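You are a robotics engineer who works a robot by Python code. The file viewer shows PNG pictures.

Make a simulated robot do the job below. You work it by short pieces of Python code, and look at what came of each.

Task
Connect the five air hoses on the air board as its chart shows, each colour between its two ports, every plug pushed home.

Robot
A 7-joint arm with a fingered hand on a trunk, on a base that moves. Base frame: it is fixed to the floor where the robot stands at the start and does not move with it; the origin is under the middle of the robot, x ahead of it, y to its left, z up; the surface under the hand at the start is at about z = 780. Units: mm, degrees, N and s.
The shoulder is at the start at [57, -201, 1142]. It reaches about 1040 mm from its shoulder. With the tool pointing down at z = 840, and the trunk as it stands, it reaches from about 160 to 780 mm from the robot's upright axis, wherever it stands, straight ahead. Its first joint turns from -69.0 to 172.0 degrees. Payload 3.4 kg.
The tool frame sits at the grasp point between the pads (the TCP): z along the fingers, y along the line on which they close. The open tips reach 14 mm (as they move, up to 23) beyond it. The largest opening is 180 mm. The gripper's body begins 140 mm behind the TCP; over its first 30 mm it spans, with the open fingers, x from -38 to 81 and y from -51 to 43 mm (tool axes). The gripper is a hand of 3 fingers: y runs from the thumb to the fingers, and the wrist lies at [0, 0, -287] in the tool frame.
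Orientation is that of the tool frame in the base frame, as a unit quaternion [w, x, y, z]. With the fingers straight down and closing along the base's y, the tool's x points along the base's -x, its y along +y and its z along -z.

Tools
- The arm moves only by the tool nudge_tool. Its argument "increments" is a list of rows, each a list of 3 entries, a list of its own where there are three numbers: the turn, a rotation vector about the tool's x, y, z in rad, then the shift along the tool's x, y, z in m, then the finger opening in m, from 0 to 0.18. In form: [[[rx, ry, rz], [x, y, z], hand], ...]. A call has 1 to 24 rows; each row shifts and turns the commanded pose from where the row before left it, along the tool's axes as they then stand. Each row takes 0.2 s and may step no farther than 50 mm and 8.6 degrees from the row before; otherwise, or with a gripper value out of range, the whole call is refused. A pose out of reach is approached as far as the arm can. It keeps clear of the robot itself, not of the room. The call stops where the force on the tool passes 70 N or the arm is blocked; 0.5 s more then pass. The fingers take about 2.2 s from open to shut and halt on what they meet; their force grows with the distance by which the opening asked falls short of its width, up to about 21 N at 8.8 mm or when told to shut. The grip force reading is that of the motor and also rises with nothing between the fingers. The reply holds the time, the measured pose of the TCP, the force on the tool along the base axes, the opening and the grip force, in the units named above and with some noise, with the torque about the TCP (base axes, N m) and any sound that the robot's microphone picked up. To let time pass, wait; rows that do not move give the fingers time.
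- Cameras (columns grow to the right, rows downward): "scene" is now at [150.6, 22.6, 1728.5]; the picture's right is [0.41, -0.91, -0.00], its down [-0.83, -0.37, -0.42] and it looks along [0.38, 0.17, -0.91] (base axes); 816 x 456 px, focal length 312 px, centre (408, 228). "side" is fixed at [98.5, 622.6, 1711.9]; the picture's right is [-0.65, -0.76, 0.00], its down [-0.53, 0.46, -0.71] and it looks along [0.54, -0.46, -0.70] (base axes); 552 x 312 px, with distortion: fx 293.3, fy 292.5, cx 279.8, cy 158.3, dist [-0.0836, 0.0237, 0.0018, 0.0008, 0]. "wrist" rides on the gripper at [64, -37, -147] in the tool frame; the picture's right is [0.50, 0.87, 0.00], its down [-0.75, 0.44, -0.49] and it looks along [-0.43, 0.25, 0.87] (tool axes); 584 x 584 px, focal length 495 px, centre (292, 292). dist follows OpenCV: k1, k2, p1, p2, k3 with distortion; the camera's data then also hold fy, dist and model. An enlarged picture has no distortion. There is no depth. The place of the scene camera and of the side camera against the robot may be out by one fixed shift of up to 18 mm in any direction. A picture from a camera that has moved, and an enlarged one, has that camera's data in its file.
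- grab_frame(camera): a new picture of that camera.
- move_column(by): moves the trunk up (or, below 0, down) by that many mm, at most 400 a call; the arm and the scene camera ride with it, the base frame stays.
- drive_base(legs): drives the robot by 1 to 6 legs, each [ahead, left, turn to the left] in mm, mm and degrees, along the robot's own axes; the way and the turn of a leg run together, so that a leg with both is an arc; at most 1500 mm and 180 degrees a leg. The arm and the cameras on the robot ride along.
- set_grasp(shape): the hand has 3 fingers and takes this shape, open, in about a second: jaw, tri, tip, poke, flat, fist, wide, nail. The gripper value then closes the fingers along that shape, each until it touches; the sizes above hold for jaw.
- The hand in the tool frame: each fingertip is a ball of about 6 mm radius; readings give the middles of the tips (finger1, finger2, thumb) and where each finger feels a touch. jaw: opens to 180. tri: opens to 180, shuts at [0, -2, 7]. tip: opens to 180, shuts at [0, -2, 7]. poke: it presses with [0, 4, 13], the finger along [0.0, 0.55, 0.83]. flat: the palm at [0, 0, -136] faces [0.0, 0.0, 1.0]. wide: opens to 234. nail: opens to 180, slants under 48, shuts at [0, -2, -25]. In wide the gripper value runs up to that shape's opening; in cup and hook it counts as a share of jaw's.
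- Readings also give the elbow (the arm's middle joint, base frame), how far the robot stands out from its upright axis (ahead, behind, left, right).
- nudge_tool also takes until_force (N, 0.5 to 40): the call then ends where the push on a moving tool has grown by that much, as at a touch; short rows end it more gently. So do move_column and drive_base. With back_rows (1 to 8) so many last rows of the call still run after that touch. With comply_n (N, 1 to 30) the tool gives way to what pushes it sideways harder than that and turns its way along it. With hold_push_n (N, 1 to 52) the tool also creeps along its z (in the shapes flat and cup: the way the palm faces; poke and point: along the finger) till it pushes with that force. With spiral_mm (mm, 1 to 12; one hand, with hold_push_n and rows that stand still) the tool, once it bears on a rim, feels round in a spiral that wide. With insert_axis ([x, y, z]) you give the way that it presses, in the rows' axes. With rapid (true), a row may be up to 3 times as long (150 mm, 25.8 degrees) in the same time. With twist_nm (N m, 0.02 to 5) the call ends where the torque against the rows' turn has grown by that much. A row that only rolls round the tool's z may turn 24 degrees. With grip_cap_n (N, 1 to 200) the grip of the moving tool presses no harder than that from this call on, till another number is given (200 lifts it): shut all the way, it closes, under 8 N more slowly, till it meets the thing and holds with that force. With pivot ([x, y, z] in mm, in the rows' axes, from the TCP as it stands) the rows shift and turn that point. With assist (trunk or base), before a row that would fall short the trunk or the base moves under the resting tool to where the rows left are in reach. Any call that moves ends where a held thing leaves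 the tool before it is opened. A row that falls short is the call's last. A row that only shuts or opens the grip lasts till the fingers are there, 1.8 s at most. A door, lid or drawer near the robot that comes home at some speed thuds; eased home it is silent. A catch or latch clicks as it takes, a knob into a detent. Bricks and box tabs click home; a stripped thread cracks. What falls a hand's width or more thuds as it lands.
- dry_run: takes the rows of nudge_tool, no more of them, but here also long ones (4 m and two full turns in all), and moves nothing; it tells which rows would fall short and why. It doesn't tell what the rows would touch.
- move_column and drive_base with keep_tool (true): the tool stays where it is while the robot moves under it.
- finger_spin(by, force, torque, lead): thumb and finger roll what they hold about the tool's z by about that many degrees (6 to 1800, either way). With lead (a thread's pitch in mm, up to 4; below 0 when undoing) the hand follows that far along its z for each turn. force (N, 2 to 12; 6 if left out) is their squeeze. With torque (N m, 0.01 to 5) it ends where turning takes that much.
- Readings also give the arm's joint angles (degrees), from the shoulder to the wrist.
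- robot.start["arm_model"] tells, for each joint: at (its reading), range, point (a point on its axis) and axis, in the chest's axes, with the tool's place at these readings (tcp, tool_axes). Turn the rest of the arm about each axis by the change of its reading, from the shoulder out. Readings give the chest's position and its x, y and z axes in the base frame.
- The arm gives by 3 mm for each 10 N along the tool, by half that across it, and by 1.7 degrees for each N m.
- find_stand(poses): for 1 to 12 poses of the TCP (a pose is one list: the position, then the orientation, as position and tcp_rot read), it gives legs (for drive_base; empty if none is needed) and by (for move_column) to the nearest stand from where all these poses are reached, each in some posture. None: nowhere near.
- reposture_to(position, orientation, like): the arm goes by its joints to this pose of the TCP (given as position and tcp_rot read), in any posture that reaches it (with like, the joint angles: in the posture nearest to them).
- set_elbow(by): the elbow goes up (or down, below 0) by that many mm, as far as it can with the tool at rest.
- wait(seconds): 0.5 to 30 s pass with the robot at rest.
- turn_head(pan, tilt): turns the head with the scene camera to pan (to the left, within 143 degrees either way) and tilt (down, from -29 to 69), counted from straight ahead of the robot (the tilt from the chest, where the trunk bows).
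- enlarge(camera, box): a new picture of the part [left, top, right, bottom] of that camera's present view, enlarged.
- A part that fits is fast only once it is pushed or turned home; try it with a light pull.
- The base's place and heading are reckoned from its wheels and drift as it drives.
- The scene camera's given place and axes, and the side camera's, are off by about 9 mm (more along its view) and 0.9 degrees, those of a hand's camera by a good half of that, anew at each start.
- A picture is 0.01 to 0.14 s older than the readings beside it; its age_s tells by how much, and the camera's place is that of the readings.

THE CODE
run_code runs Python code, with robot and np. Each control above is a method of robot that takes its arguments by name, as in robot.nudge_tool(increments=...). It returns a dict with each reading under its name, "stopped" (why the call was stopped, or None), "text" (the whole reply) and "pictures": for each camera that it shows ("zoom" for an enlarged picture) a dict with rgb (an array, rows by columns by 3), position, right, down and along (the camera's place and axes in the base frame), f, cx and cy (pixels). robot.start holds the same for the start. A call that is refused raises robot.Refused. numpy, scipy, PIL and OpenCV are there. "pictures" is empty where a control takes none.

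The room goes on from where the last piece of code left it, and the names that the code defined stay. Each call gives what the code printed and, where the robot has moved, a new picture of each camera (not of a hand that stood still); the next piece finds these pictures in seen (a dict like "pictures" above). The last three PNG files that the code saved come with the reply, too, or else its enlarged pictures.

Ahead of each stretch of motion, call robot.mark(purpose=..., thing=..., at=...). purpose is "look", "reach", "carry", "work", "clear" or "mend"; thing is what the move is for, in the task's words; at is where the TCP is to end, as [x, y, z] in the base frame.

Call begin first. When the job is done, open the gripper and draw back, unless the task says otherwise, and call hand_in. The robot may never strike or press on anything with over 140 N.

Request:
begin()

```text
The code runs in /workdir/runs/start0.
clock: 0.0
position: [394.0, -208.4, 1236.5]
tcp_rot: [0.0, 0.001, 1.0, 0.0]
contact_force: [-0.6, 0.0, 0.4]
wrist_torque: [-0.01, 0.03, -0.03]
grip_width: 179.9
grasp_force: 0.0
shape: jaw
fingertips: [[83.2, 47.3, 7.4], [-82.0, 47.7, 6.7], [0.0, -95.7, 6.6]]
joint angles: [5.7, 147.1, 24.9, 98.6, -30.5, 94.4, 115.6]
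elbow: [94.1, -400.0, 1470.7]
trunk travel left (down, up): [-250.0, 292.0]
robot x, y, heading: [6.1, 0.3, -0.0]
stands out: [486.0, 255.0, 235.0, 489.0]
chest position: [40.4, -5.2, 1143.1]
chest axes: [[0.992, 0.0005, -0.1258], [0.0, 1.0, 0.0041], [0.1258, -0.0041, 0.992]]
head pan, tilt: [23.9, 65.2]
at 0 s; pictures: scene, wrist, side
```

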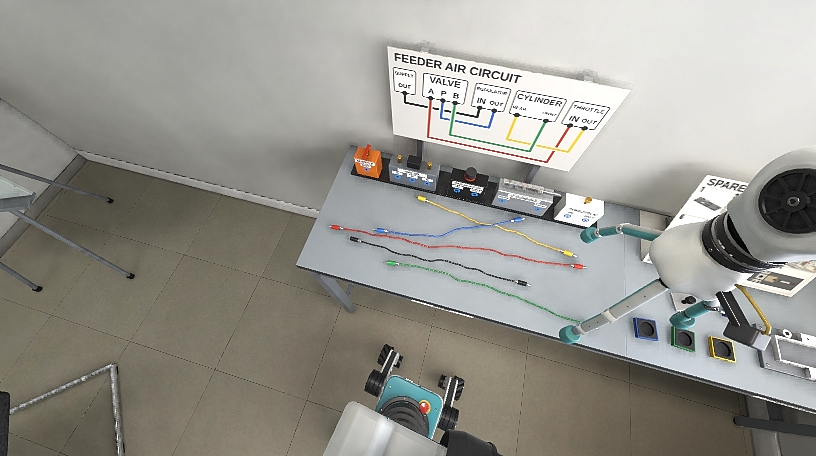

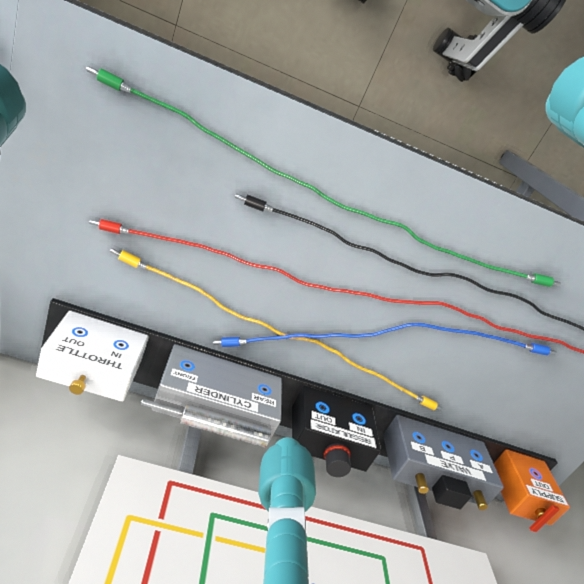

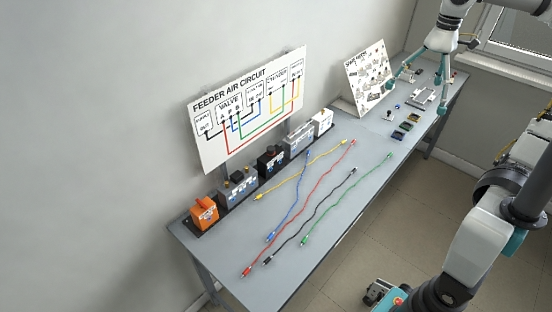

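```python
import numpy as np, cv2, json
from PIL import Image
S=robot.start
print(S.keys())
print({k:(v if k not in('pictures','text') else None) for k,v in S.items()})
for c,p in S['pictures'].items(): print(c,{k:v for k,v in p.items() if k!='rgb'})
r=robot.enlarge(camera='scene',box=[380,35,640,180])
r=robot.enlarge(camera='scene',box=[340,130,480,210])
r=robot.enlarge(camera='scene',box=[470,160,610,240])
print(r['text']); print({k:v for k,v in r['pictures']['zoom'].items() if k!='rgb'}, r['pictures']['zoom']['rgb'].shape)
```

```text
dict_keys(['stopped', 'text', 'clock', 'position', 'tcp_rot', 'contact_force', 'wrist_torque', 'grip_width', 'grasp_force', 'shape', 'fingertips', 'joint angles', 'elbow', 'trunk travel left (down, up)', 'robot x, y, heading', 'stands out', 'chest position', 'chest axes', 'head pan, tilt', 'pictures', 'arm_model'])
{'stopped': None, 'text': None, 'clock': 0.0, 'position': [394.0, -208.4, 1236.5], 'tcp_rot': [0.0, 0.001, 1.0, 0.0], 'contact_force': [-0.6, 0.0, 0.4], 'wrist_torque': [-0.01, 0.03, -0.03], 'grip_width': 179.9, 'grasp_force': 0.0, 'shape': 'jaw', 'fingertips': [[83.2, 47.3, 7.4], [-82.0, 47.7, 6.7], [0.0, -95.7, 6.6]], 'joint angles': [5.7, 147.1, 24.9, 98.6, -30.5, 94.4, 115.6], 'elbow': [94.1, -400.0, 1470.7], 'trunk travel left (down, up)': [-250.0, 292.0], 'robot x, y, heading': [6.1, 0.3, -0.0], 'stands out': [486.0, 255.0, 235.0, 489.0], 'chest position': [40.4, -5.2, 1143.1], 'chest axes': [[0.992, 0.0005, -0.1258], [0.0, 1.0, 0.0041], [0.1258, -0.0041, 0.992]], 'head pan, tilt': [23.9, 65.2], 'pictures': None, 'arm_model': {'at': [5.74, 147.09, 24.85, 98.61, -30.49, 94.44, 115.65], 'range': [[-66.0, 170.0], [-23.0, 147.0], [-147.0, 147.0], [2.0, 144.0], [-164.0, 164.0], [-115.0, 115.0], [-172.0, 172.0]], 'point': [[17.3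, -121.3, 0.8], [17.2, -196.3, 1.2], [7.3, -258.6, 97.8], [12.3, -392.6, 333.6], [114.1, -359.1, 383.2], [298.9, -195.3, 424.9], [306.0, -195.6, 370.4]], 'axis': [[-0.0005, -1.0, 0.0041], [-0.9948, 0.0001, -0.1022], [-0.0861, -0.5398, 0.8374], [-0.4681, 0.7639, 0.4443], [0.8825, 0.4305, 0.1895], [-0.427, 0.9022, -0.0615], [0.1285, -0.0068, -0.9917]], 'slides': [False, False, False, False, False, False, False], 'tcp': [335.8, -197.2, 140.1], 'tool_axes': [[-0.9917, 0.0017, -0.1285], [0.0025, 1.0, -0.0065], [0.1285, -0.0068, -0.9917]]}}
scene {'position': array([ 150.6,   22.6, 1728.5]), 'right': array([ 0.4056, -0.914 , -0.0047]), 'down': array([-0.8308, -0.3665, -0.4188]), 'along': array([ 0.381 ,  0.1738, -0.9081]), 'f': 312.4, 'cx': 408.0, 'cy': 228.0, 'age_s': 0.022}
wrist {'position': array([ 328.7, -244.4, 1383.2]), 'right': array([-4.998e-01,  8.662e-01,  6.000e-04]), 'down': array([0.7534, 0.4343, 0.4937]), 'along': array([ 0.4273,  0.2472, -0.8696]), 'f': 495.0, 'cx': 292.0, 'cy': 292.0, 'age_s': 0.02}
side {'position': array([  98.5,  622.6, 1711.9]), 'right': array([-0.6507, -0.7593,  0.    ]), 'down': array([-0.5332,  0.4569, -0.712 ]), 'along': array([ 0.5406, -0.4633, -0.7022]), 'f': 293.3, 'cx': 279.8, 'cy': 158.3, 'fy': 292.5, 'dist': array([-0.0836,  0.0237,  0.0018,  0.0008,  0.    ]), 'model': 'radial', 'age_s': 0.075}
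5.70 times; it has an f, cx and cy of its own
{'position': array([ 150.6,   22.6, 1728.5]), 'right': array([ 0.4056, -0.914 , -0.0047]), 'down': array([-0.8308, -0.3665, -0.4188]), 'along': array([ 0.381 ,  0.1738, -0.9081]), 'f': 1780.6, 'cx': -344.4, 'cy': 387.6, 'age_s': 0.022} (456, 816, 3)
at 0 s; pictures: 002_zoom.png, 003_zoom.png, 004_zoom.png
```

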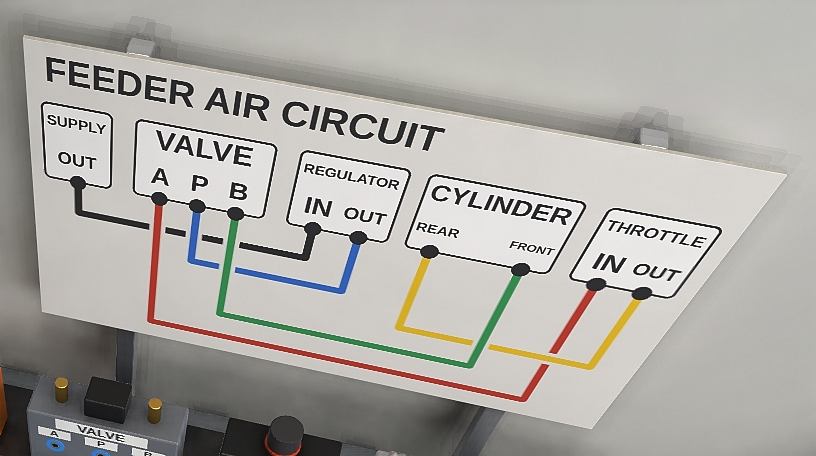

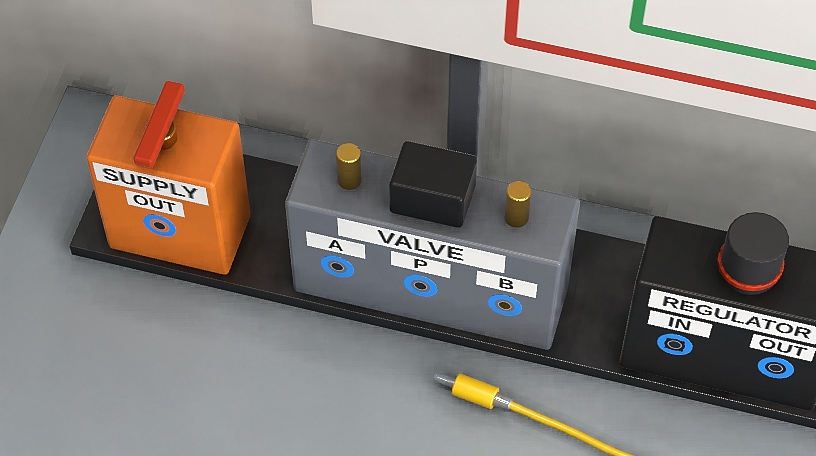

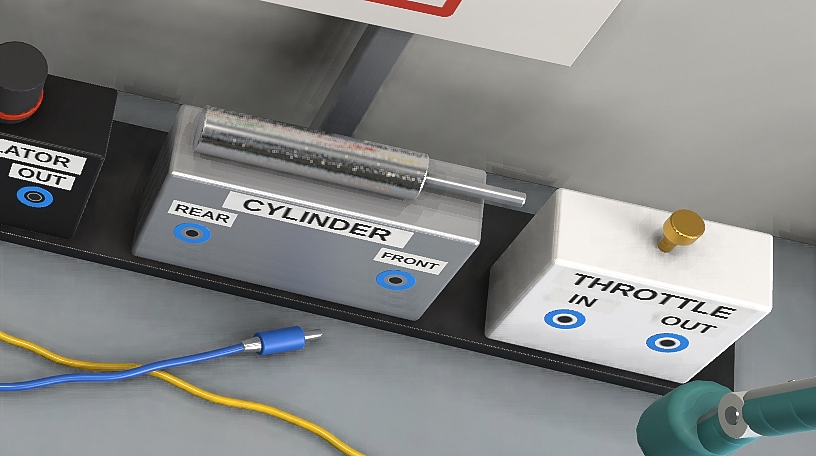

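```python
Z={}
def zoom(cam,box,name=None):
    r=robot.enlarge(camera=cam,box=box); p=r['pictures']['zoom']
    if name: Z[name]=p
    return p
zoom('side',[170,160,290,240],'sideL');
zoom('side',[245,95,365,175],'sideR');
zoom('side',[225,215,325,290],'sideP');
```

```text
at 0 s; pictures: 005_zoom.png, 006_zoom.png, 007_zoom.png
```

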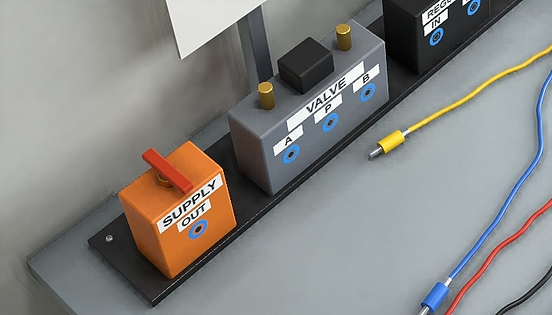

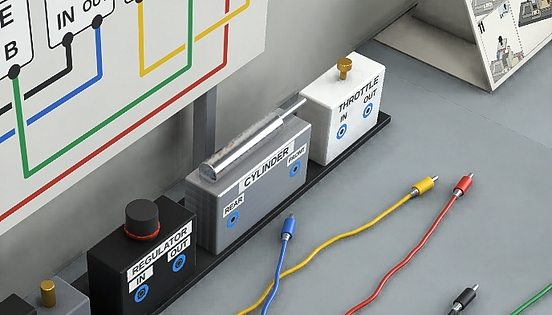

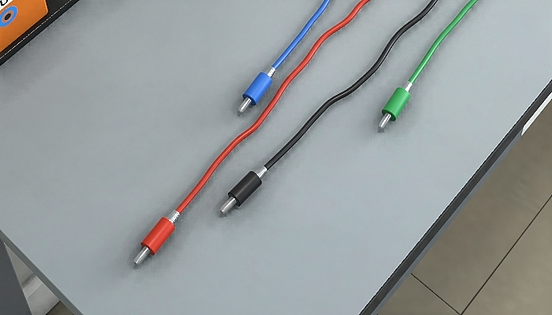

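```python
zoom('wrist',[30,280,230,480],'wR');
zoom('wrist',[230,330,430,530],'wM');
zoom('wrist',[384,350,584,550],'wL');
```

```text
at 0 s; pictures: 008_zoom.png, 009_zoom.png, 010_zoom.png
```

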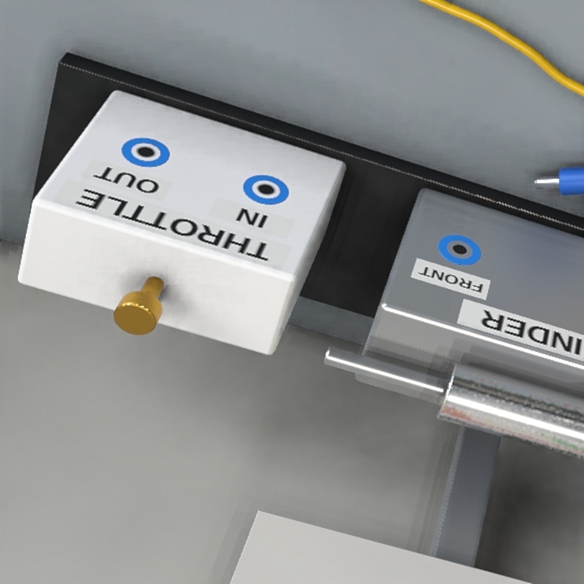

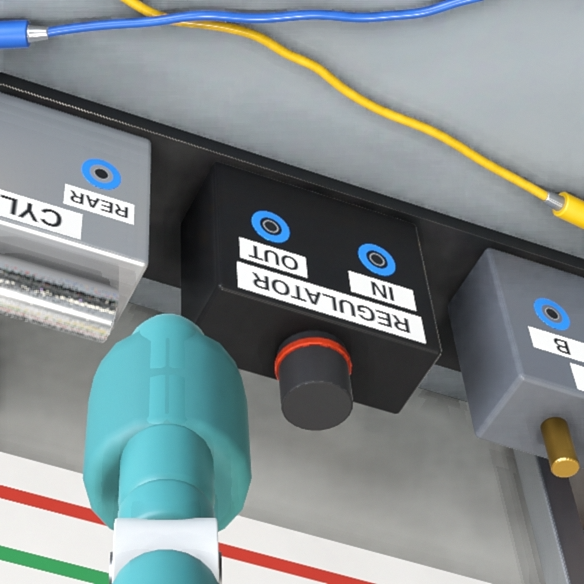

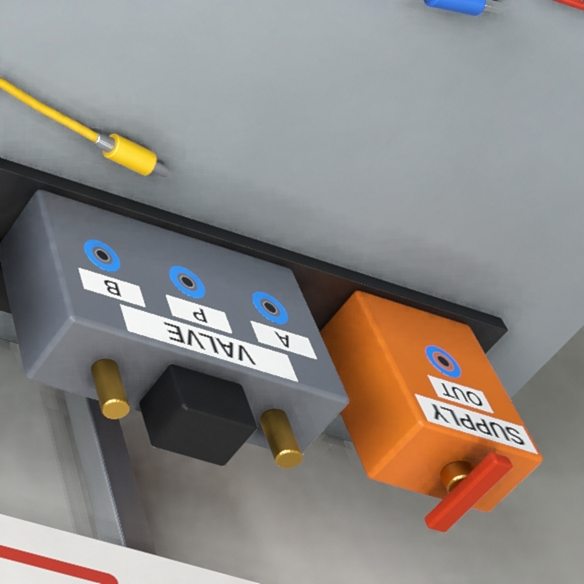

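```python
from scipy.spatial.transform import Rotation as Rot
from scipy.optimize import least_squares
def Rm(p): 
    R=np.array([p['right'],p['down'],p['along']]); U,_,Vt=np.linalg.svd(R); return U@Vt
def ray(p,u,v):
    x=(u-p['cx'])/p['f']; y=(v-p['cy'])/p.get('fy',p['f'])
    if 'dist' in p:
        K=np.array([[p['f'],0,p['cx']],[0,p['fy'],p['cy']],[0,0,1]])
        x,y=cv2.undistortPoints(np.array([[[u,v]]],float),K,np.array(p['dist']))[0,0]
    d=Rm(p).T@np.array([x,y,1.]); return np.array(p['position'],float),d/np.linalg.norm(d)
def proj(p,X):
    c=Rm(p)@(np.array(X,float)-p['position'])
    if 'dist' in p:
        K=np.array([[p['f'],0,p['cx']],[0,p['fy'],p['cy']],[0,0,1]])
        return cv2.projectPoints(c[None],np.zeros(3),np.zeros(3),K,np.array(p['dist']))[0][0,0]
    return np.array([p['cx']+p['f']*c[0]/c[2],p['cy']+p['f']*c[1]/c[2]])
def onz(p,u,v,z):
    o,d=ray(p,u,v); return o+d*(z-o[2])/d[2]
def tri(rays):
    A=np.zeros((3,3));b=np.zeros(3)
    for o,d in rays:
        M=np.eye(3)-np.outer(d,d);A+=M;b+=M@o
    X=np.linalg.solve(A,b)
    return X,[round(float(np.linalg.norm((np.eye(3)-np.outer(d,d))@(X-o))),1) for o,d in rays]
np.set_printoptions(precision=1,suppress=True,linewidth=160)
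P0=S['pictures']
names=['S','A','P','B','RI','RO','CR','CF','TI','TO']
wr=dict(S=(535,474),A=(476,455),P=(448,446),B=(419,437),RI=(359,419),RO=(323,408),CR=(264,389),CF=(187,365),TI=(121,345),TO=(80,332))
sd={k:(Z['sideL'],v) for k,v in dict(S=(199,229),A=(291,154),P=(330,123),B=(367,92)).items()}
sd.update({k:(Z['sideR'],v) for k,v in dict(RI=(141,293),RO=(179,263),CR=(233,219),CF=(295,170),TI=(342,133),TO=(368,111)).items()})
for k in names:
    X,e=tri([ray(P0['wrist'],*wr[k]),ray(sd[k][0],*sd[k][1])]); print(k,X,e,proj(P0['scene'],X))
```

```text
S [704.  430.6 827.3] [3.6, 3.6] [367.1 162.1]
A [719.3 318.4 827.3] [4.6, 4.6] [397.8 169.5]
P [726.1 267.2 827.1] [4.7, 4.7] [412.1 173. ]
B [733.5 215.4 827.7] [5.2, 5.2] [426.8 176.3]
RI [747.9 113.1 827.9] [4.7, 4.7] [456.2 183.2]
RO [755.4  53.6 828.6] [4.4, 4.4] [473.6 187.3]
CR [769.3 -39.4 826.9] [5.0, 5.0] [501.4 194. ]
CF [ 786.  -154.7  825. ] [4.6, 4.6] [536.4 202.4]
TI [ 798.7 -248.3  825.3] [4.0, 4.0] [565.6 209.3]
TO [ 806.7 -304.4  825.6] [4.7, 4.7] [583.6 213.5]
at 0 s; pictures: none, as the robot has not moved
```

```python
zoom('scene',[540,190,816,360]);
zoom('side',[365,0,505,125]);
zoom('wrist',[190,400,380,584]);
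```

```text
at 0 s; pictures: 011_zoom.png, 012_zoom.png, 013_zoom.png
```

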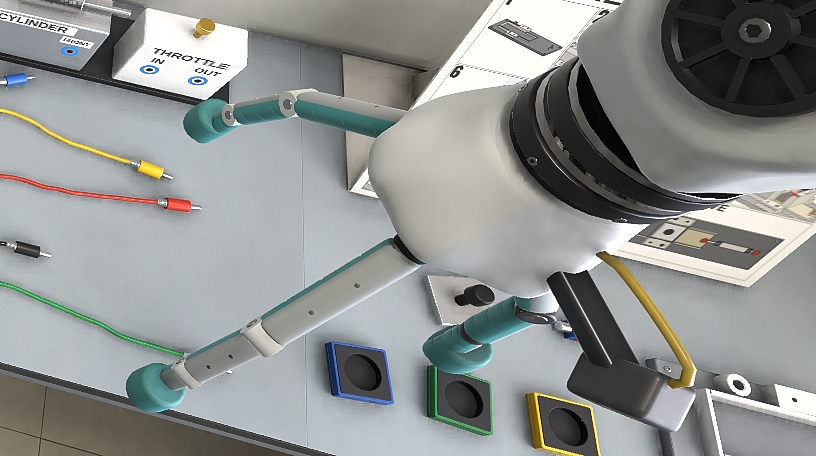

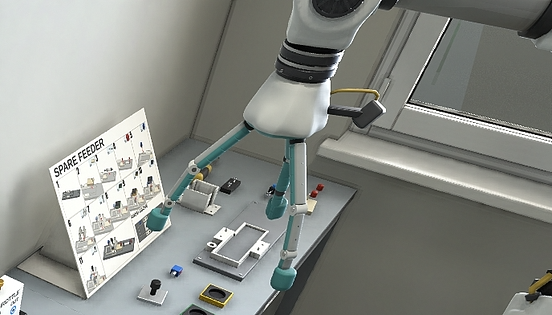

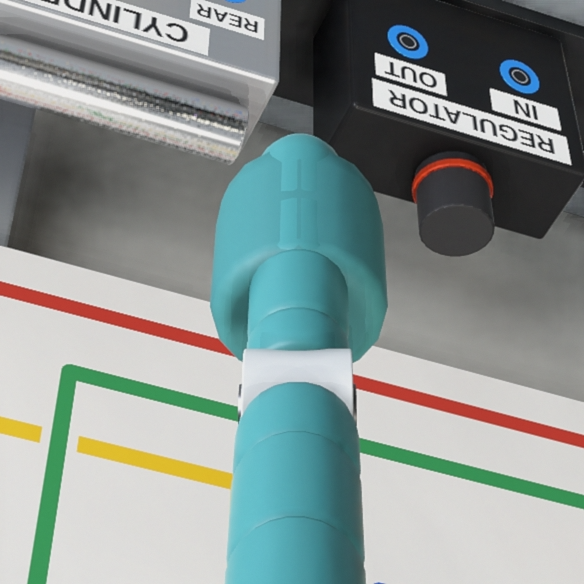

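```python
zoom('wrist',[60,30,160,130],'wG');
zoom('wrist',[75,190,175,290],'wRY');
zoom('wrist',[190,290,290,390],'wB');
for k in ['wG','wRY','wB']: print(Z[k]['f'],Z[k]['cx'],Z[k]['cy'])
```

```text
2890.8 1354.9 1530.1
2890.8 1267.3 595.7
2890.8 595.7 11.7
at 0 s; pictures: 014_zoom.png, 015_zoom.png, 016_zoom.png
```

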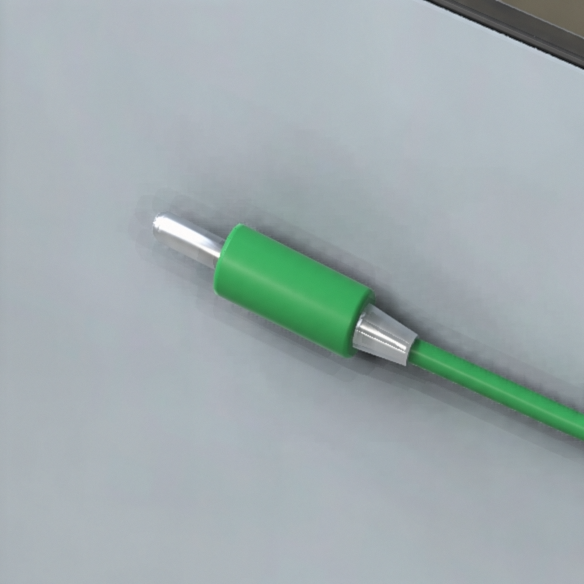

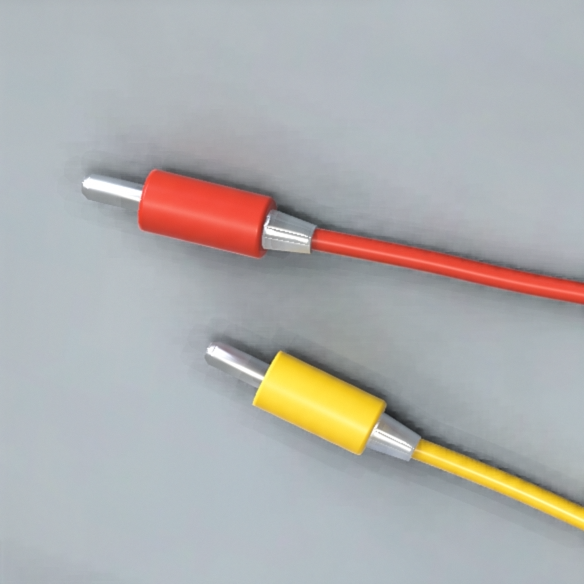

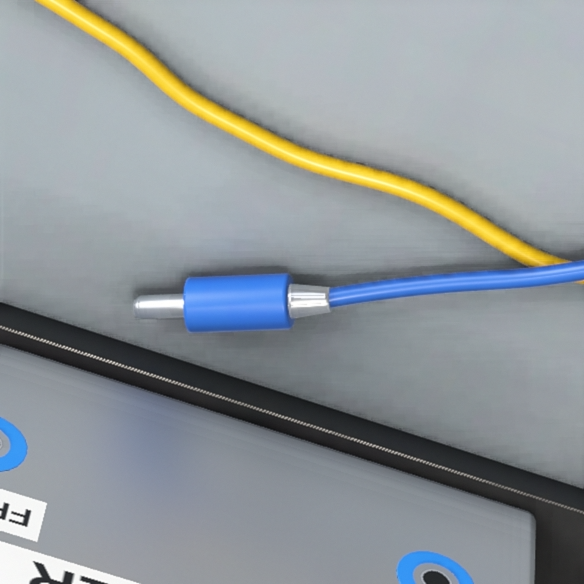

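```python
g=Z['wG']
for n,(a,b) in dict(stem=((154,221),(222,254)),body=((228,259),(364,324)),crimp=((364,324),(411,349))).items():
    print(n,np.linalg.norm(onz(g,*a,788)-onz(g,*b,788)))
def ang(p,a,b,X): 
    o,d1=ray(p,*a);_,d2=ray(p,*b);return np.arccos(d1@d2)*np.linalg.norm(X-o)
X=onz(g,295,290,788);print(X,'dia',ang(g,(305,255),(275,325),X),'stem',ang(g,(200,228),(186,257),X),'hose',ang(g,(500,378),(490,402),X))
SZ={'scene':(816,456),'side':(552,312),'wrist':(584,584)}
def zoom_at(cam,p,X,k=6):
    u,v=proj(p,X);W,H=SZ[cam];w,h=W/k,H/k
    l=int(round(min(max(u-w/2,0),W-w)));t=int(round(min(max(v-h/2,0),H-h)))
    return zoom(cam,[l,t,min(W,int(l+w)),min(H,int(t+h))])
def hsv(p): return cv2.cvtColor(np.ascontiguousarray(p['rgb']).astype(np.uint8),cv2.COLOR_RGB2HSV)
def ring(p,X,maxd=80):
    h=hsv(p);m=((h[...,0]>98)&(h[...,0]<114)&(h[...,1]>120)&(h[...,2]>110)).astype(np.uint8)
    m=cv2.morphologyEx(m,cv2.MORPH_CLOSE,np.ones((3,3),np.uint8))
    cs,_=cv2.findContours(m,cv2.RETR_EXTERNAL,cv2.CHAIN_APPROX_NONE);u=proj(p,X);best=None
    for c in cs:
        if len(c)<30: continue
        e=cv2.fitEllipse(c);d=np.hypot(e[0][0]-u[0],e[0][1]-u[1])
        if d<maxd and(best is None or d<best[0]):best=(d,e)
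    return None if best is None else best[1]
port0={}
for k in names: port0[k]=tri([ray(P0['wrist'],*wr[k]),ray(sd[k][0],*sd[k][1])])[0]
obs=[]
for k in names:
    for cam in SZ:
        z=zoom_at(cam,P0[cam],port0[k]);e=ring(z,port0[k],50)
        if e is None: print(k,cam,'none');continue
        D=np.linalg.norm(port0[k]-z['position'])
        print(k,cam,np.round(e[0],1),np.round(np.array(e[1])*D/z['f'],1),np.round(np.array(e[0])-proj(z,port0[k]),1))
        obs.append((k,cam,{a:b for a,b in z.items() if a!='rgb'},e[0][0]+.5,e[0][1]+.5))
```

```text
stem 13.017208295037344
body 26.428037373945525
crimp 9.402149740049252
[ 486.8 -385.7  788. ] dia 14.144289492592437 stem 5.920727066379091 hose 4.9657621429732615
S scene [404.  272.8] [10.4 20.8] [-4.4 44. ]
S side [275.8 147.2] [10.6 21.5] [-4.9 -5.6]
S wrist [299.1 281.7] [11.4 28. ] [  8.5 -14. ]
A scene [405.  273.9] [11.8 21.4] [-1.9 43.1]
A side [272.4 147.4] [11.3 22. ] [-4.6 -6.6]
A wrist [303.3 279.2] [12.5 26.3] [  8.3 -14.1]
P scene [408.6 270.1] [11.9 21.4] [ 0.1 42.3]
P side [272.  147.2] [10.9 21.4] [-4.5 -7.5]
P wrist [301.1 280.3] [12.7 25.2] [  6.4 -13.6]
B scene [407.5 272.5] [11.7 21.3] [ 0.9 42.8]
B side [275.6 149.2] [10.6 21. ] [-4.  -6.5]
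B wrist [300.4 274. ] [12.8 24.2] [  6.6 -15.9]
RI scene [412.4 272. ] [12.2 21.6] [ 3.1 43. ]
RI side [273.9 153.4] [10.  20.9] [-3.3 -6.5]
RI wrist [300.8 276.2] [13.3 22.7] [  6.8 -18.2]
RO scene [410.5 272.6] [12.1 22.1] [ 4.8 42.4]
RO side [271.5 149. ] [ 9.8 20.8] [-3.7 -6.3]
RO wrist [298.5 274.3] [13.5 22.1] [  4.4 -19.3]
CR scene [414.3 268.8] [11.8 22.7] [ 4.2 41.1]
CR side [269.7 148.7] [ 9.  20.4] [-4.5 -5.8]
CR wrist [304.6 274.3] [13.7 21.4] [ 12.2 -15.9]
CF scene [418.6 270.2] [12.  24.7] [ 8.2 39.9]
CF side [269.5 149.5] [ 8.5 20.1] [-3.2 -7.5]
CF wrist [302.8 280.2] [14.2 21.9] [ 10.6 -14.8]
TI scene [416.8 269.4] [11.7 25.8] [10.9 39.4]
TI side [268.7 152.4] [ 7.6 20.4] [-3.1 -7.4]
TI wrist [300.9 276.5] [14.2 23.2] [  8.3 -16.2]
TO scene [416.7 270.4] [11.9 27.1] [11.4 39.5]
TO side [272.3 150.9] [ 7.5 20.5] [-3.3 -6.6]
TO wrist [299.8 277.7] [14.4 24.6] [  9.5 -18. ]
at 0 s; pictures: 044_zoom.png, 045_zoom.png, 046_zoom.png
```

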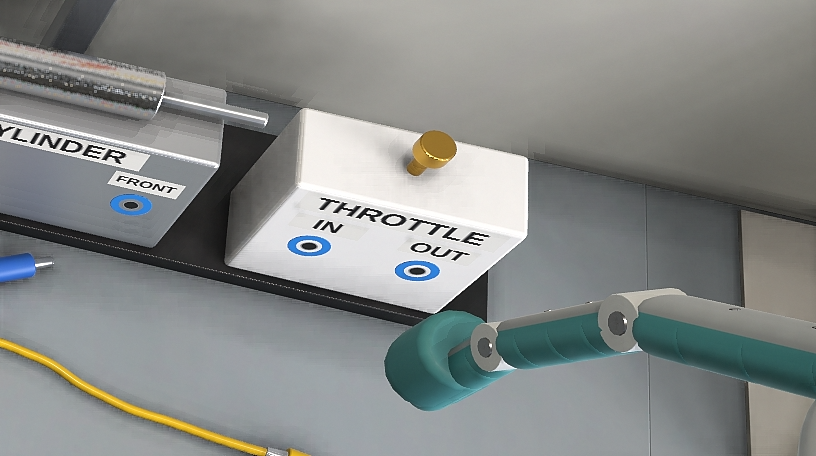

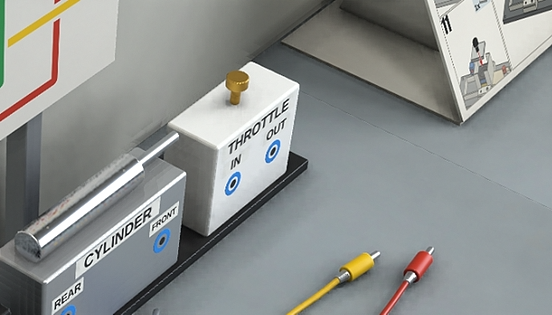

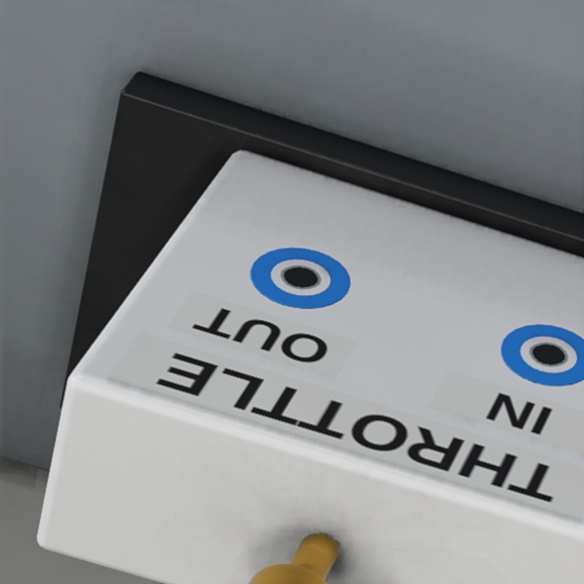

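```python
def cmask(p,col):
    h=hsv(p).astype(int);H,Sa,V=h[...,0],h[...,1],h[...,2]
    if col=='red': m=((H<8)|(H>170))&(Sa>90)&(V>60)
    if col=='yellow': m=(H>17)&(H<35)&(Sa>80)&(V>90)
    if col=='green': m=(H>50)&(H<82)&(Sa>80)&(V>50)
    if col=='blue': m=(H>100)&(H<120)&(Sa>95)&(V>70)
    if col=='black': m=(V<88)&(Sa<90)
    return m.astype(np.uint8)
def body(p,col,X,maxmm=40):
    D=(Rm(p)@(X-p['position']))[2];s=p['f']/D
    m=cmask(p,col);k=max(3,int(2.0*s)|1)
    m=cv2.morphologyEx(m,cv2.MORPH_CLOSE,cv2.getStructuringElement(cv2.MORPH_ELLIPSE,(k,k)))
    k=max(3,int(7.5*s)|1)
    mo=cv2.morphologyEx(m,cv2.MORPH_OPEN,cv2.getStructuringElement(cv2.MORPH_ELLIPSE,(k,k)))
    n,lab,st,ce=cv2.connectedComponentsWithStats(mo);u=proj(p,X);best=None
    for i in range(1,n):
        d=np.linalg.norm(ce[i]-u)/s
        if d<maxmm and(best is None or d<best[0]):best=(d,i)
    if best is None:return None
    k=max(3,int(2.5*s)|1)
    mm=(cv2.dilate((lab==best[1]).astype(np.uint8),np.ones((k,k),np.uint8))&m)
    return mm
pw=dict(greenR=(110,78),greenL=(544,280),blackR=(256,203),redR=(110,226),yellowR=(129,259),yellowL=(429,403),blueR=(231,342),blueL=(540,349))
plug0={k:onz(P0['wrist'],*v,787) for k,v in pw.items()}
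plug0['redL']=onz(P0['scene'],335,228,787)+[20,0,0];plug0['blackL']=onz(P0['scene'],355,240,787)+[20,0,0]
for k,X in plug0.items():
    for cam in SZ:
        u=proj(P0[cam],X)
        if not(5<u[0]<SZ[cam][0]-5 and 5<u[1]<SZ[cam][1]-5):continue
        if k=='greenR' and cam=='scene':continue
        z=zoom_at(cam,P0[cam],X);m=body(z,k[:-1],X,35)
        if m is None: print(k,cam,'none');continue
        ys,xs=np.nonzero(m);u,v=xs.mean()+.5,ys.mean()+.5
        print(k,cam,onz(z,u,v,787),len(xs))
        obs.append((k,cam,{a:b for a,b in z.items() if a!='rgb'},u,v))
```

```text
greenR side [ 498.6 -390.9  787. ] 425
greenR wrist [ 487.4 -386.7  787. ] 11931
greenL scene [413.4 201.  787. ] 1334
greenL side [443.1 213.  787. ] 1003
greenL wrist [433.9 214.3 787. ] 6931
blackR scene none
blackR side none
blackR wrist [ 532.7 -176.6  787. ] 6973
redR scene [ 639.9 -339.5  787. ] 1436
redR side [ 669.7 -330.1  787. ] 269
redR wrist [ 654.7 -326.6  787. ] 8437
yellowR scene [ 670.3 -300.   787. ] 1480
yellowR side [ 697.9 -291.2  787. ] 484
yellowR wrist [ 685.9 -287.9  787. ] 7902
yellowL scene [667.6 204.8 787. ] 1184
yellowL side [699.9 215.5 787. ] 845
yellowL wrist [689.  216.1 787. ] 5067
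blueR scene [ 722.5 -122.1  787. ] 1156
blueR side [ 753.9 -113.9  787. ] 438
blueR wrist [ 739.7 -111.   787. ] 6319
blueL scene [500.7 282.1 787. ] 1229
blueL side [531.7 294.5 787. ] 1046
blueL wrist [522.1 294.3 787. ] 5960
redL scene [450.7 423.8 787. ] 1207
redL side [482.2 436.9 787. ] 1276
blackL scene [437.4 347.5 787. ] 1219
blackL side [467.4 358.4 787. ] 991
at 0 s; pictures: 071_zoom.png, 072_zoom.png, 073_zoom.png
```

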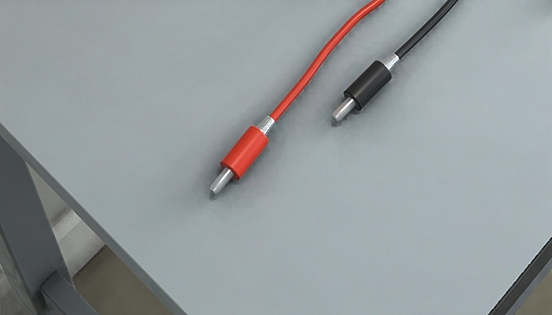

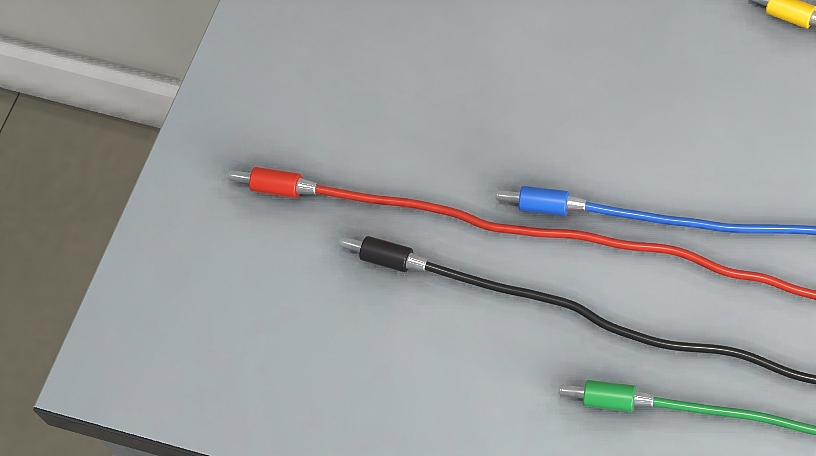

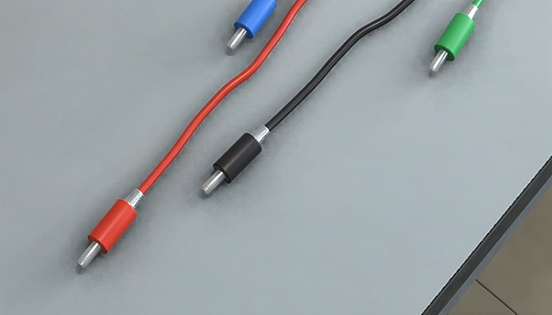

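```python
def corr(p,c):
    # c: rotvec(3, rad, camera axes), shift (3, camera axes)
    R=Rm(p);q=dict(p);R2=Rot.from_rotvec(c[:3]).as_matrix()@R
    q['right'],q['down'],q['along']=R2;q['position']=np.array(p['position'])+R.T@c[3:];return q
pl=list(plug0);cams=['scene','side','wrist']
def unpack(x):
    C={c:x[6*i:6*i+6] for i,c in enumerate(cams)};x0,th,zp,zt=x[18:22]
    t=np.array([-np.sin(th),np.cos(th),0]);pts={k:np.array([x0,0,zp])+t*x[22+i] for i,k in enumerate(names)}
    for i,k in enumerate(pl):pts[k]=np.array([x[32+2*i],x[33+2*i],zt])
    return C,pts
def res(x):
    C,pts=unpack(x);r=[]
    for k,cam,z,u,v in obs:
        r+=list((proj(corr(z,C[cam]),pts[k])-[u,v])/(0.5 if k in names else 1.2))
    for c,(a,b) in dict(scene=(.6,9),side=(.6,9),wrist=(.3,2.5)).items():
        r+=list(C[c][:3]/np.radians(a))+list(C[c][3:]/b)
    r.append((x[21]-787)/4)
    return np.array(r)
x=np.r_[np.zeros(18),763,.138,830,787,[port0[k][1] for k in names],np.concatenate([plug0[k][:2] for k in pl])]
s=least_squares(res,x,loss='soft_l1',x_scale='jac');C,pts=unpack(s.x)
print(np.sqrt(np.mean(s.fun**2)),np.degrees(s.x[19]))
for c in cams:print(c,np.round(np.degrees(C[c][:3]),2).tolist(),C[c][3:])
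for k in pts:print(k,pts[k])
print(np.diff(s.x[22:32]))
```

```text
0.41730836646183256 7.806401856841561
scene [-0.79, -0.02, -0.42] [-4.8 -7.7  9.5]
side [0.19, -0.18, -0.01] [ 1.4  3.6 -2.9]
wrist [0.08, -0.17, 0.04] [-0.6 -0.4 -0.2]
S [698.4 432.4 827.7]
A [713.9 319.8 827.7]
P [720.9 268.1 827.7]
B [728.  216.3 827.7]
RI [742.1 113.8 827.7]
RO [750.3  54.1 827.7]
CR [762.8 -37.4 827.7]
CF [ 778.7 -152.8  827.7]
TI [ 791.5 -246.3  827.7]
TO [ 799.1 -302.   827.7]
greenR [ 487.3 -385.2  787.7]
greenL [433.  215.8 787.7]
blackR [ 532.4 -175.3  787.7]
redR [ 654.5 -324.9  787.7]
yellowR [ 685.5 -286.2  787.7]
yellowL [688.4 218.2 787.7]
blueR [ 739.4 -109.3  787.7]
blueL [521.3 296.4 787.7]
redL [472.6 438.8 787.7]
blackL [458.1 361.4 787.7]
[-113.6  -52.2  -52.3 -103.5  -60.3  -92.3 -116.5  -94.4  -56.2]
at 0 s; pictures: none, as the robot has not moved
```

```python
CAL={c:C[c].copy() for c in cams};PORT={k:pts[k].copy() for k in names};PLUG={k:pts[k].copy() for k in pl};TH=s.x[19]
def ortho(p,xr,yr,z,sc):
    xs=np.arange(xr[1],xr[0],-1/sc);ys=np.arange(yr[1],yr[0],-1/sc)
    Y,X=np.meshgrid(ys,xs);Pn=np.stack([X,Y,np.full_like(X,z)],-1)-p['position']
    c=Pn@Rm(p).T
    a,b=c[...,0]/c[...,2],c[...,1]/c[...,2]
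    if 'dist' in p:
        k=p['dist'];r2=a*a+b*b;f=1+k[0]*r2+k[1]*r2*r2
        a,b=a*f+2*k[2]*a*b+k[3]*(r2+2*a*a),b*f+k[2]*(r2+2*b*b)+2*k[3]*a*b
    u=p['cx']+p['f']*a-.5;v=p['cy']+p.get('fy',p['f'])*b-.5
    return cv2.remap(np.ascontiguousarray(p['rgb']).astype(np.uint8),u.astype(np.float32),v.astype(np.float32),cv2.INTER_CUBIC)
def grid(im,xr,yr,sc,st=100):
    im=im.copy()
    for x in range(int(np.ceil(xr[0]/st)*st),int(xr[1]),st):
        v=int((xr[1]-x)*sc);cv2.line(im,(0,v),(12,v),(255,0,255),1);cv2.putText(im,str(x),(14,v+4),0,.4,(255,0,255),1)
    for y in range(int(np.ceil(yr[0]/st)*st),int(yr[1]),st):
        u=int((yr[1]-y)*sc);cv2.line(im,(u,0),(u,12),(255,0,255),1);cv2.putText(im,str(y),(u-12,24),0,.4,(255,0,255),1)
    return im
z=corr(zoom('scene',[280,120,640,350]),CAL['scene'])
xr,yr=(300,900),(-500,600)
Image.fromarray(grid(ortho(z,xr,yr,785,1.1),xr,yr,1.1)).save('o.png')
# block heights and chart
zs=corr(Z['sideR'],CAL['side']);zw=corr(Z['wR'],CAL['wrist'])
print('throttle top front corner',tri([ray(zs,331,113),ray(zw,293,274)]))
print('throttle knob',tri([ray(zs,344,62),ray(zw,137,315)]))
print('chart low right',tri([ray(zs,263,60),ray(zw,259,512)]))
print('rod',tri([ray(zs,305,101),ray(zw,327,357)]))
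```

```text
throttle top front corner (array([ 790.6, -219.3,  872. ]), [1.4, 1.4])
throttle knob (array([ 821. , -270.8,  902.5]), [1.1, 1.1])
chart low right (array([ 877.5, -185.5,  921.2]), [4.8, 4.8])
rod (array([ 807.7, -190.3,  894. ]), [1.2, 1.2])
at 0 s; pictures: o.png
```

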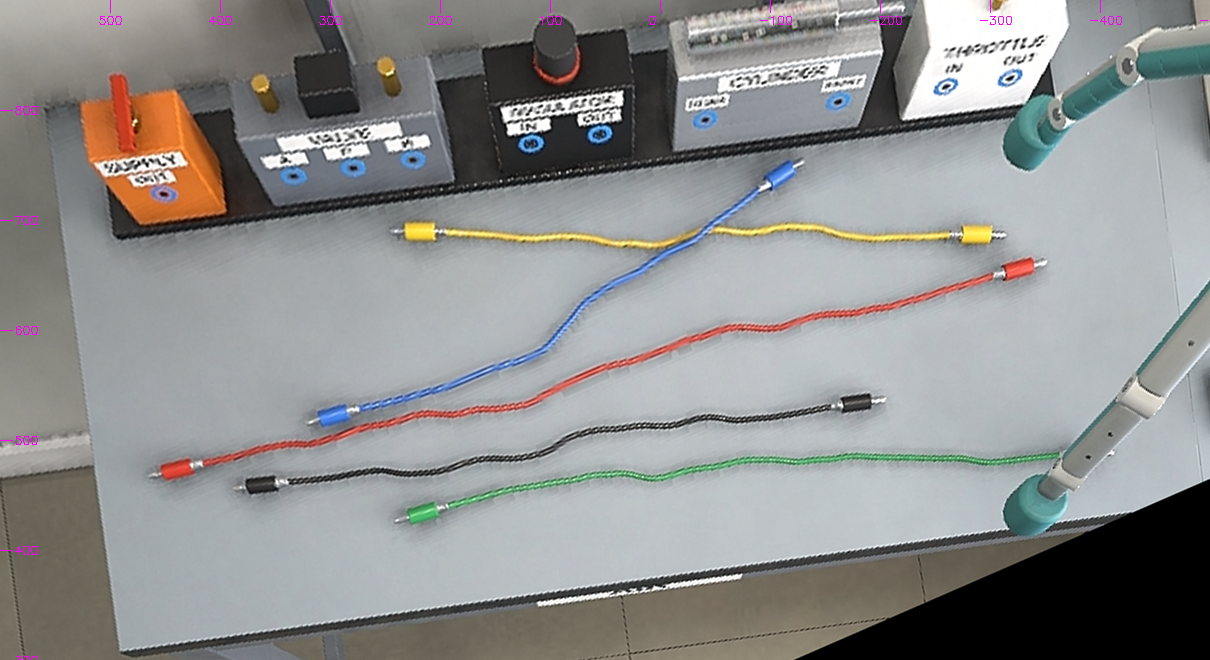

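```python
def Rq(q): return Rot.from_quat([q[1],q[2],q[3],q[0]]).as_matrix()
def qR(R): q=Rot.from_matrix(R).as_quat();return [float(q[3]),float(q[0]),float(q[1]),float(q[2])]
ST=S
def tips(st): return np.array(st['position'])+np.array(st['fingertips'])@Rq(st['tcp_rot']).T
def tipview(st,pics,cam,i,mm=45,out=380):
    X=tips(st)[i];pc=corr(pics[cam],CAL[cam]);z=corr(zoom_at(cam,pc,X,6 if cam!='wrist' else 3),CAL[cam])
    u=proj(z,X);s=z['f']/(Rm(z)@(X-z['position']))[2];k=out/(2*mm*s)
    M=np.array([[k,0,out/2-k*(u[0]-.5)],[0,k,out/2-k*(u[1]-.5)]])
    im=cv2.warpAffine(np.ascontiguousarray(z['rgb']),M,(out,out),flags=cv2.INTER_CUBIC)
    cv2.circle(im,(out//2,out//2),int(6*s*k),(255,0,0),1)
    R=Rq(st['tcp_rot'])
    for ax,col in zip(R.T,[(255,0,0),(0,255,0),(0,0,255)]):
        v=(proj(z,X+20*ax)-u)*k+out/2;cv2.line(im,(out//2,out//2),tuple(int(a) for a in v),col,1)
    return im
rows=[np.hstack([tipview(S,P0,c,i) for i in range(3)]) for c in cams]
Image.fromarray(np.vstack(rows)).save('t.png')
```

```text
at 0 s; pictures: t.png
```

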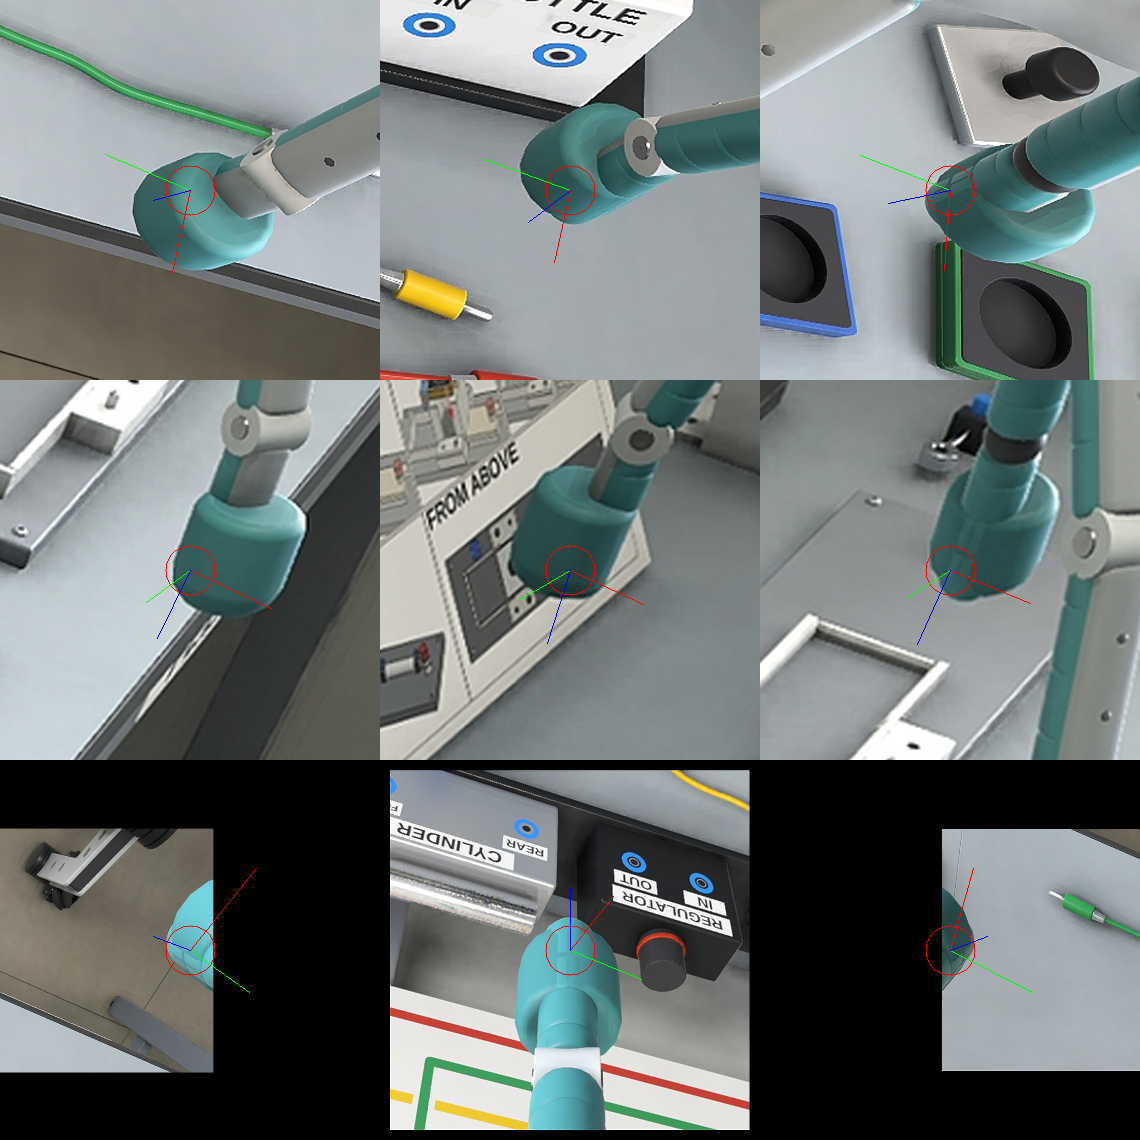

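```python
def hv(a): a=np.radians(a);return np.array([np.cos(a),np.sin(a),0])
UP=np.array([0,0,1.])
def Rpen(head,phi):
    h=hv(head);f=np.radians(phi);z=h*np.sin(f)-UP*np.cos(f);y=-h*np.cos(f)-UP*np.sin(f)
    return np.column_stack([np.cross(y,z),y,z])
PIN=np.array([0,7.5,7.])
def pose_for(pinch,head,phi): R=Rpen(head,phi);return np.array(pinch)-R@PIN,R
HB=np.degrees(TH)
head0=dict(greenR=-88,greenL=104,blackR=-85,redR=-76,yellowR=-91,yellowL=90,blueR=-57,blueL=103,redL=100,blackL=97)
PHI=48
def L(p,R): return [float(a) for a in p]+qR(R)
picks=[L(*pose_for(PLUG[k],head0[k],PHI)) for k in PLUG]
ins=[L(*pose_for(PORT[k]-20*hv(HB),HB,PHI)) for k in names]
for ps in (picks,ins,[picks[i] for i in (0,1,3,5,6,8,9)]+[ins[i] for i in (0,3,6,9)]):
    try: print(robot.find_stand(poses=ps)['text'])
    except Exception as e: print(e)
```

```text
legs: [[75.0, 0.0, 0.0]]
by: 0.0
legs: [[75.0, 75.0, 0.0]]
by: -100.0
legs: [[75.0, 75.0, 0.0]]
by: -100.0
at 0 s; pictures: scene, wrist, side
```

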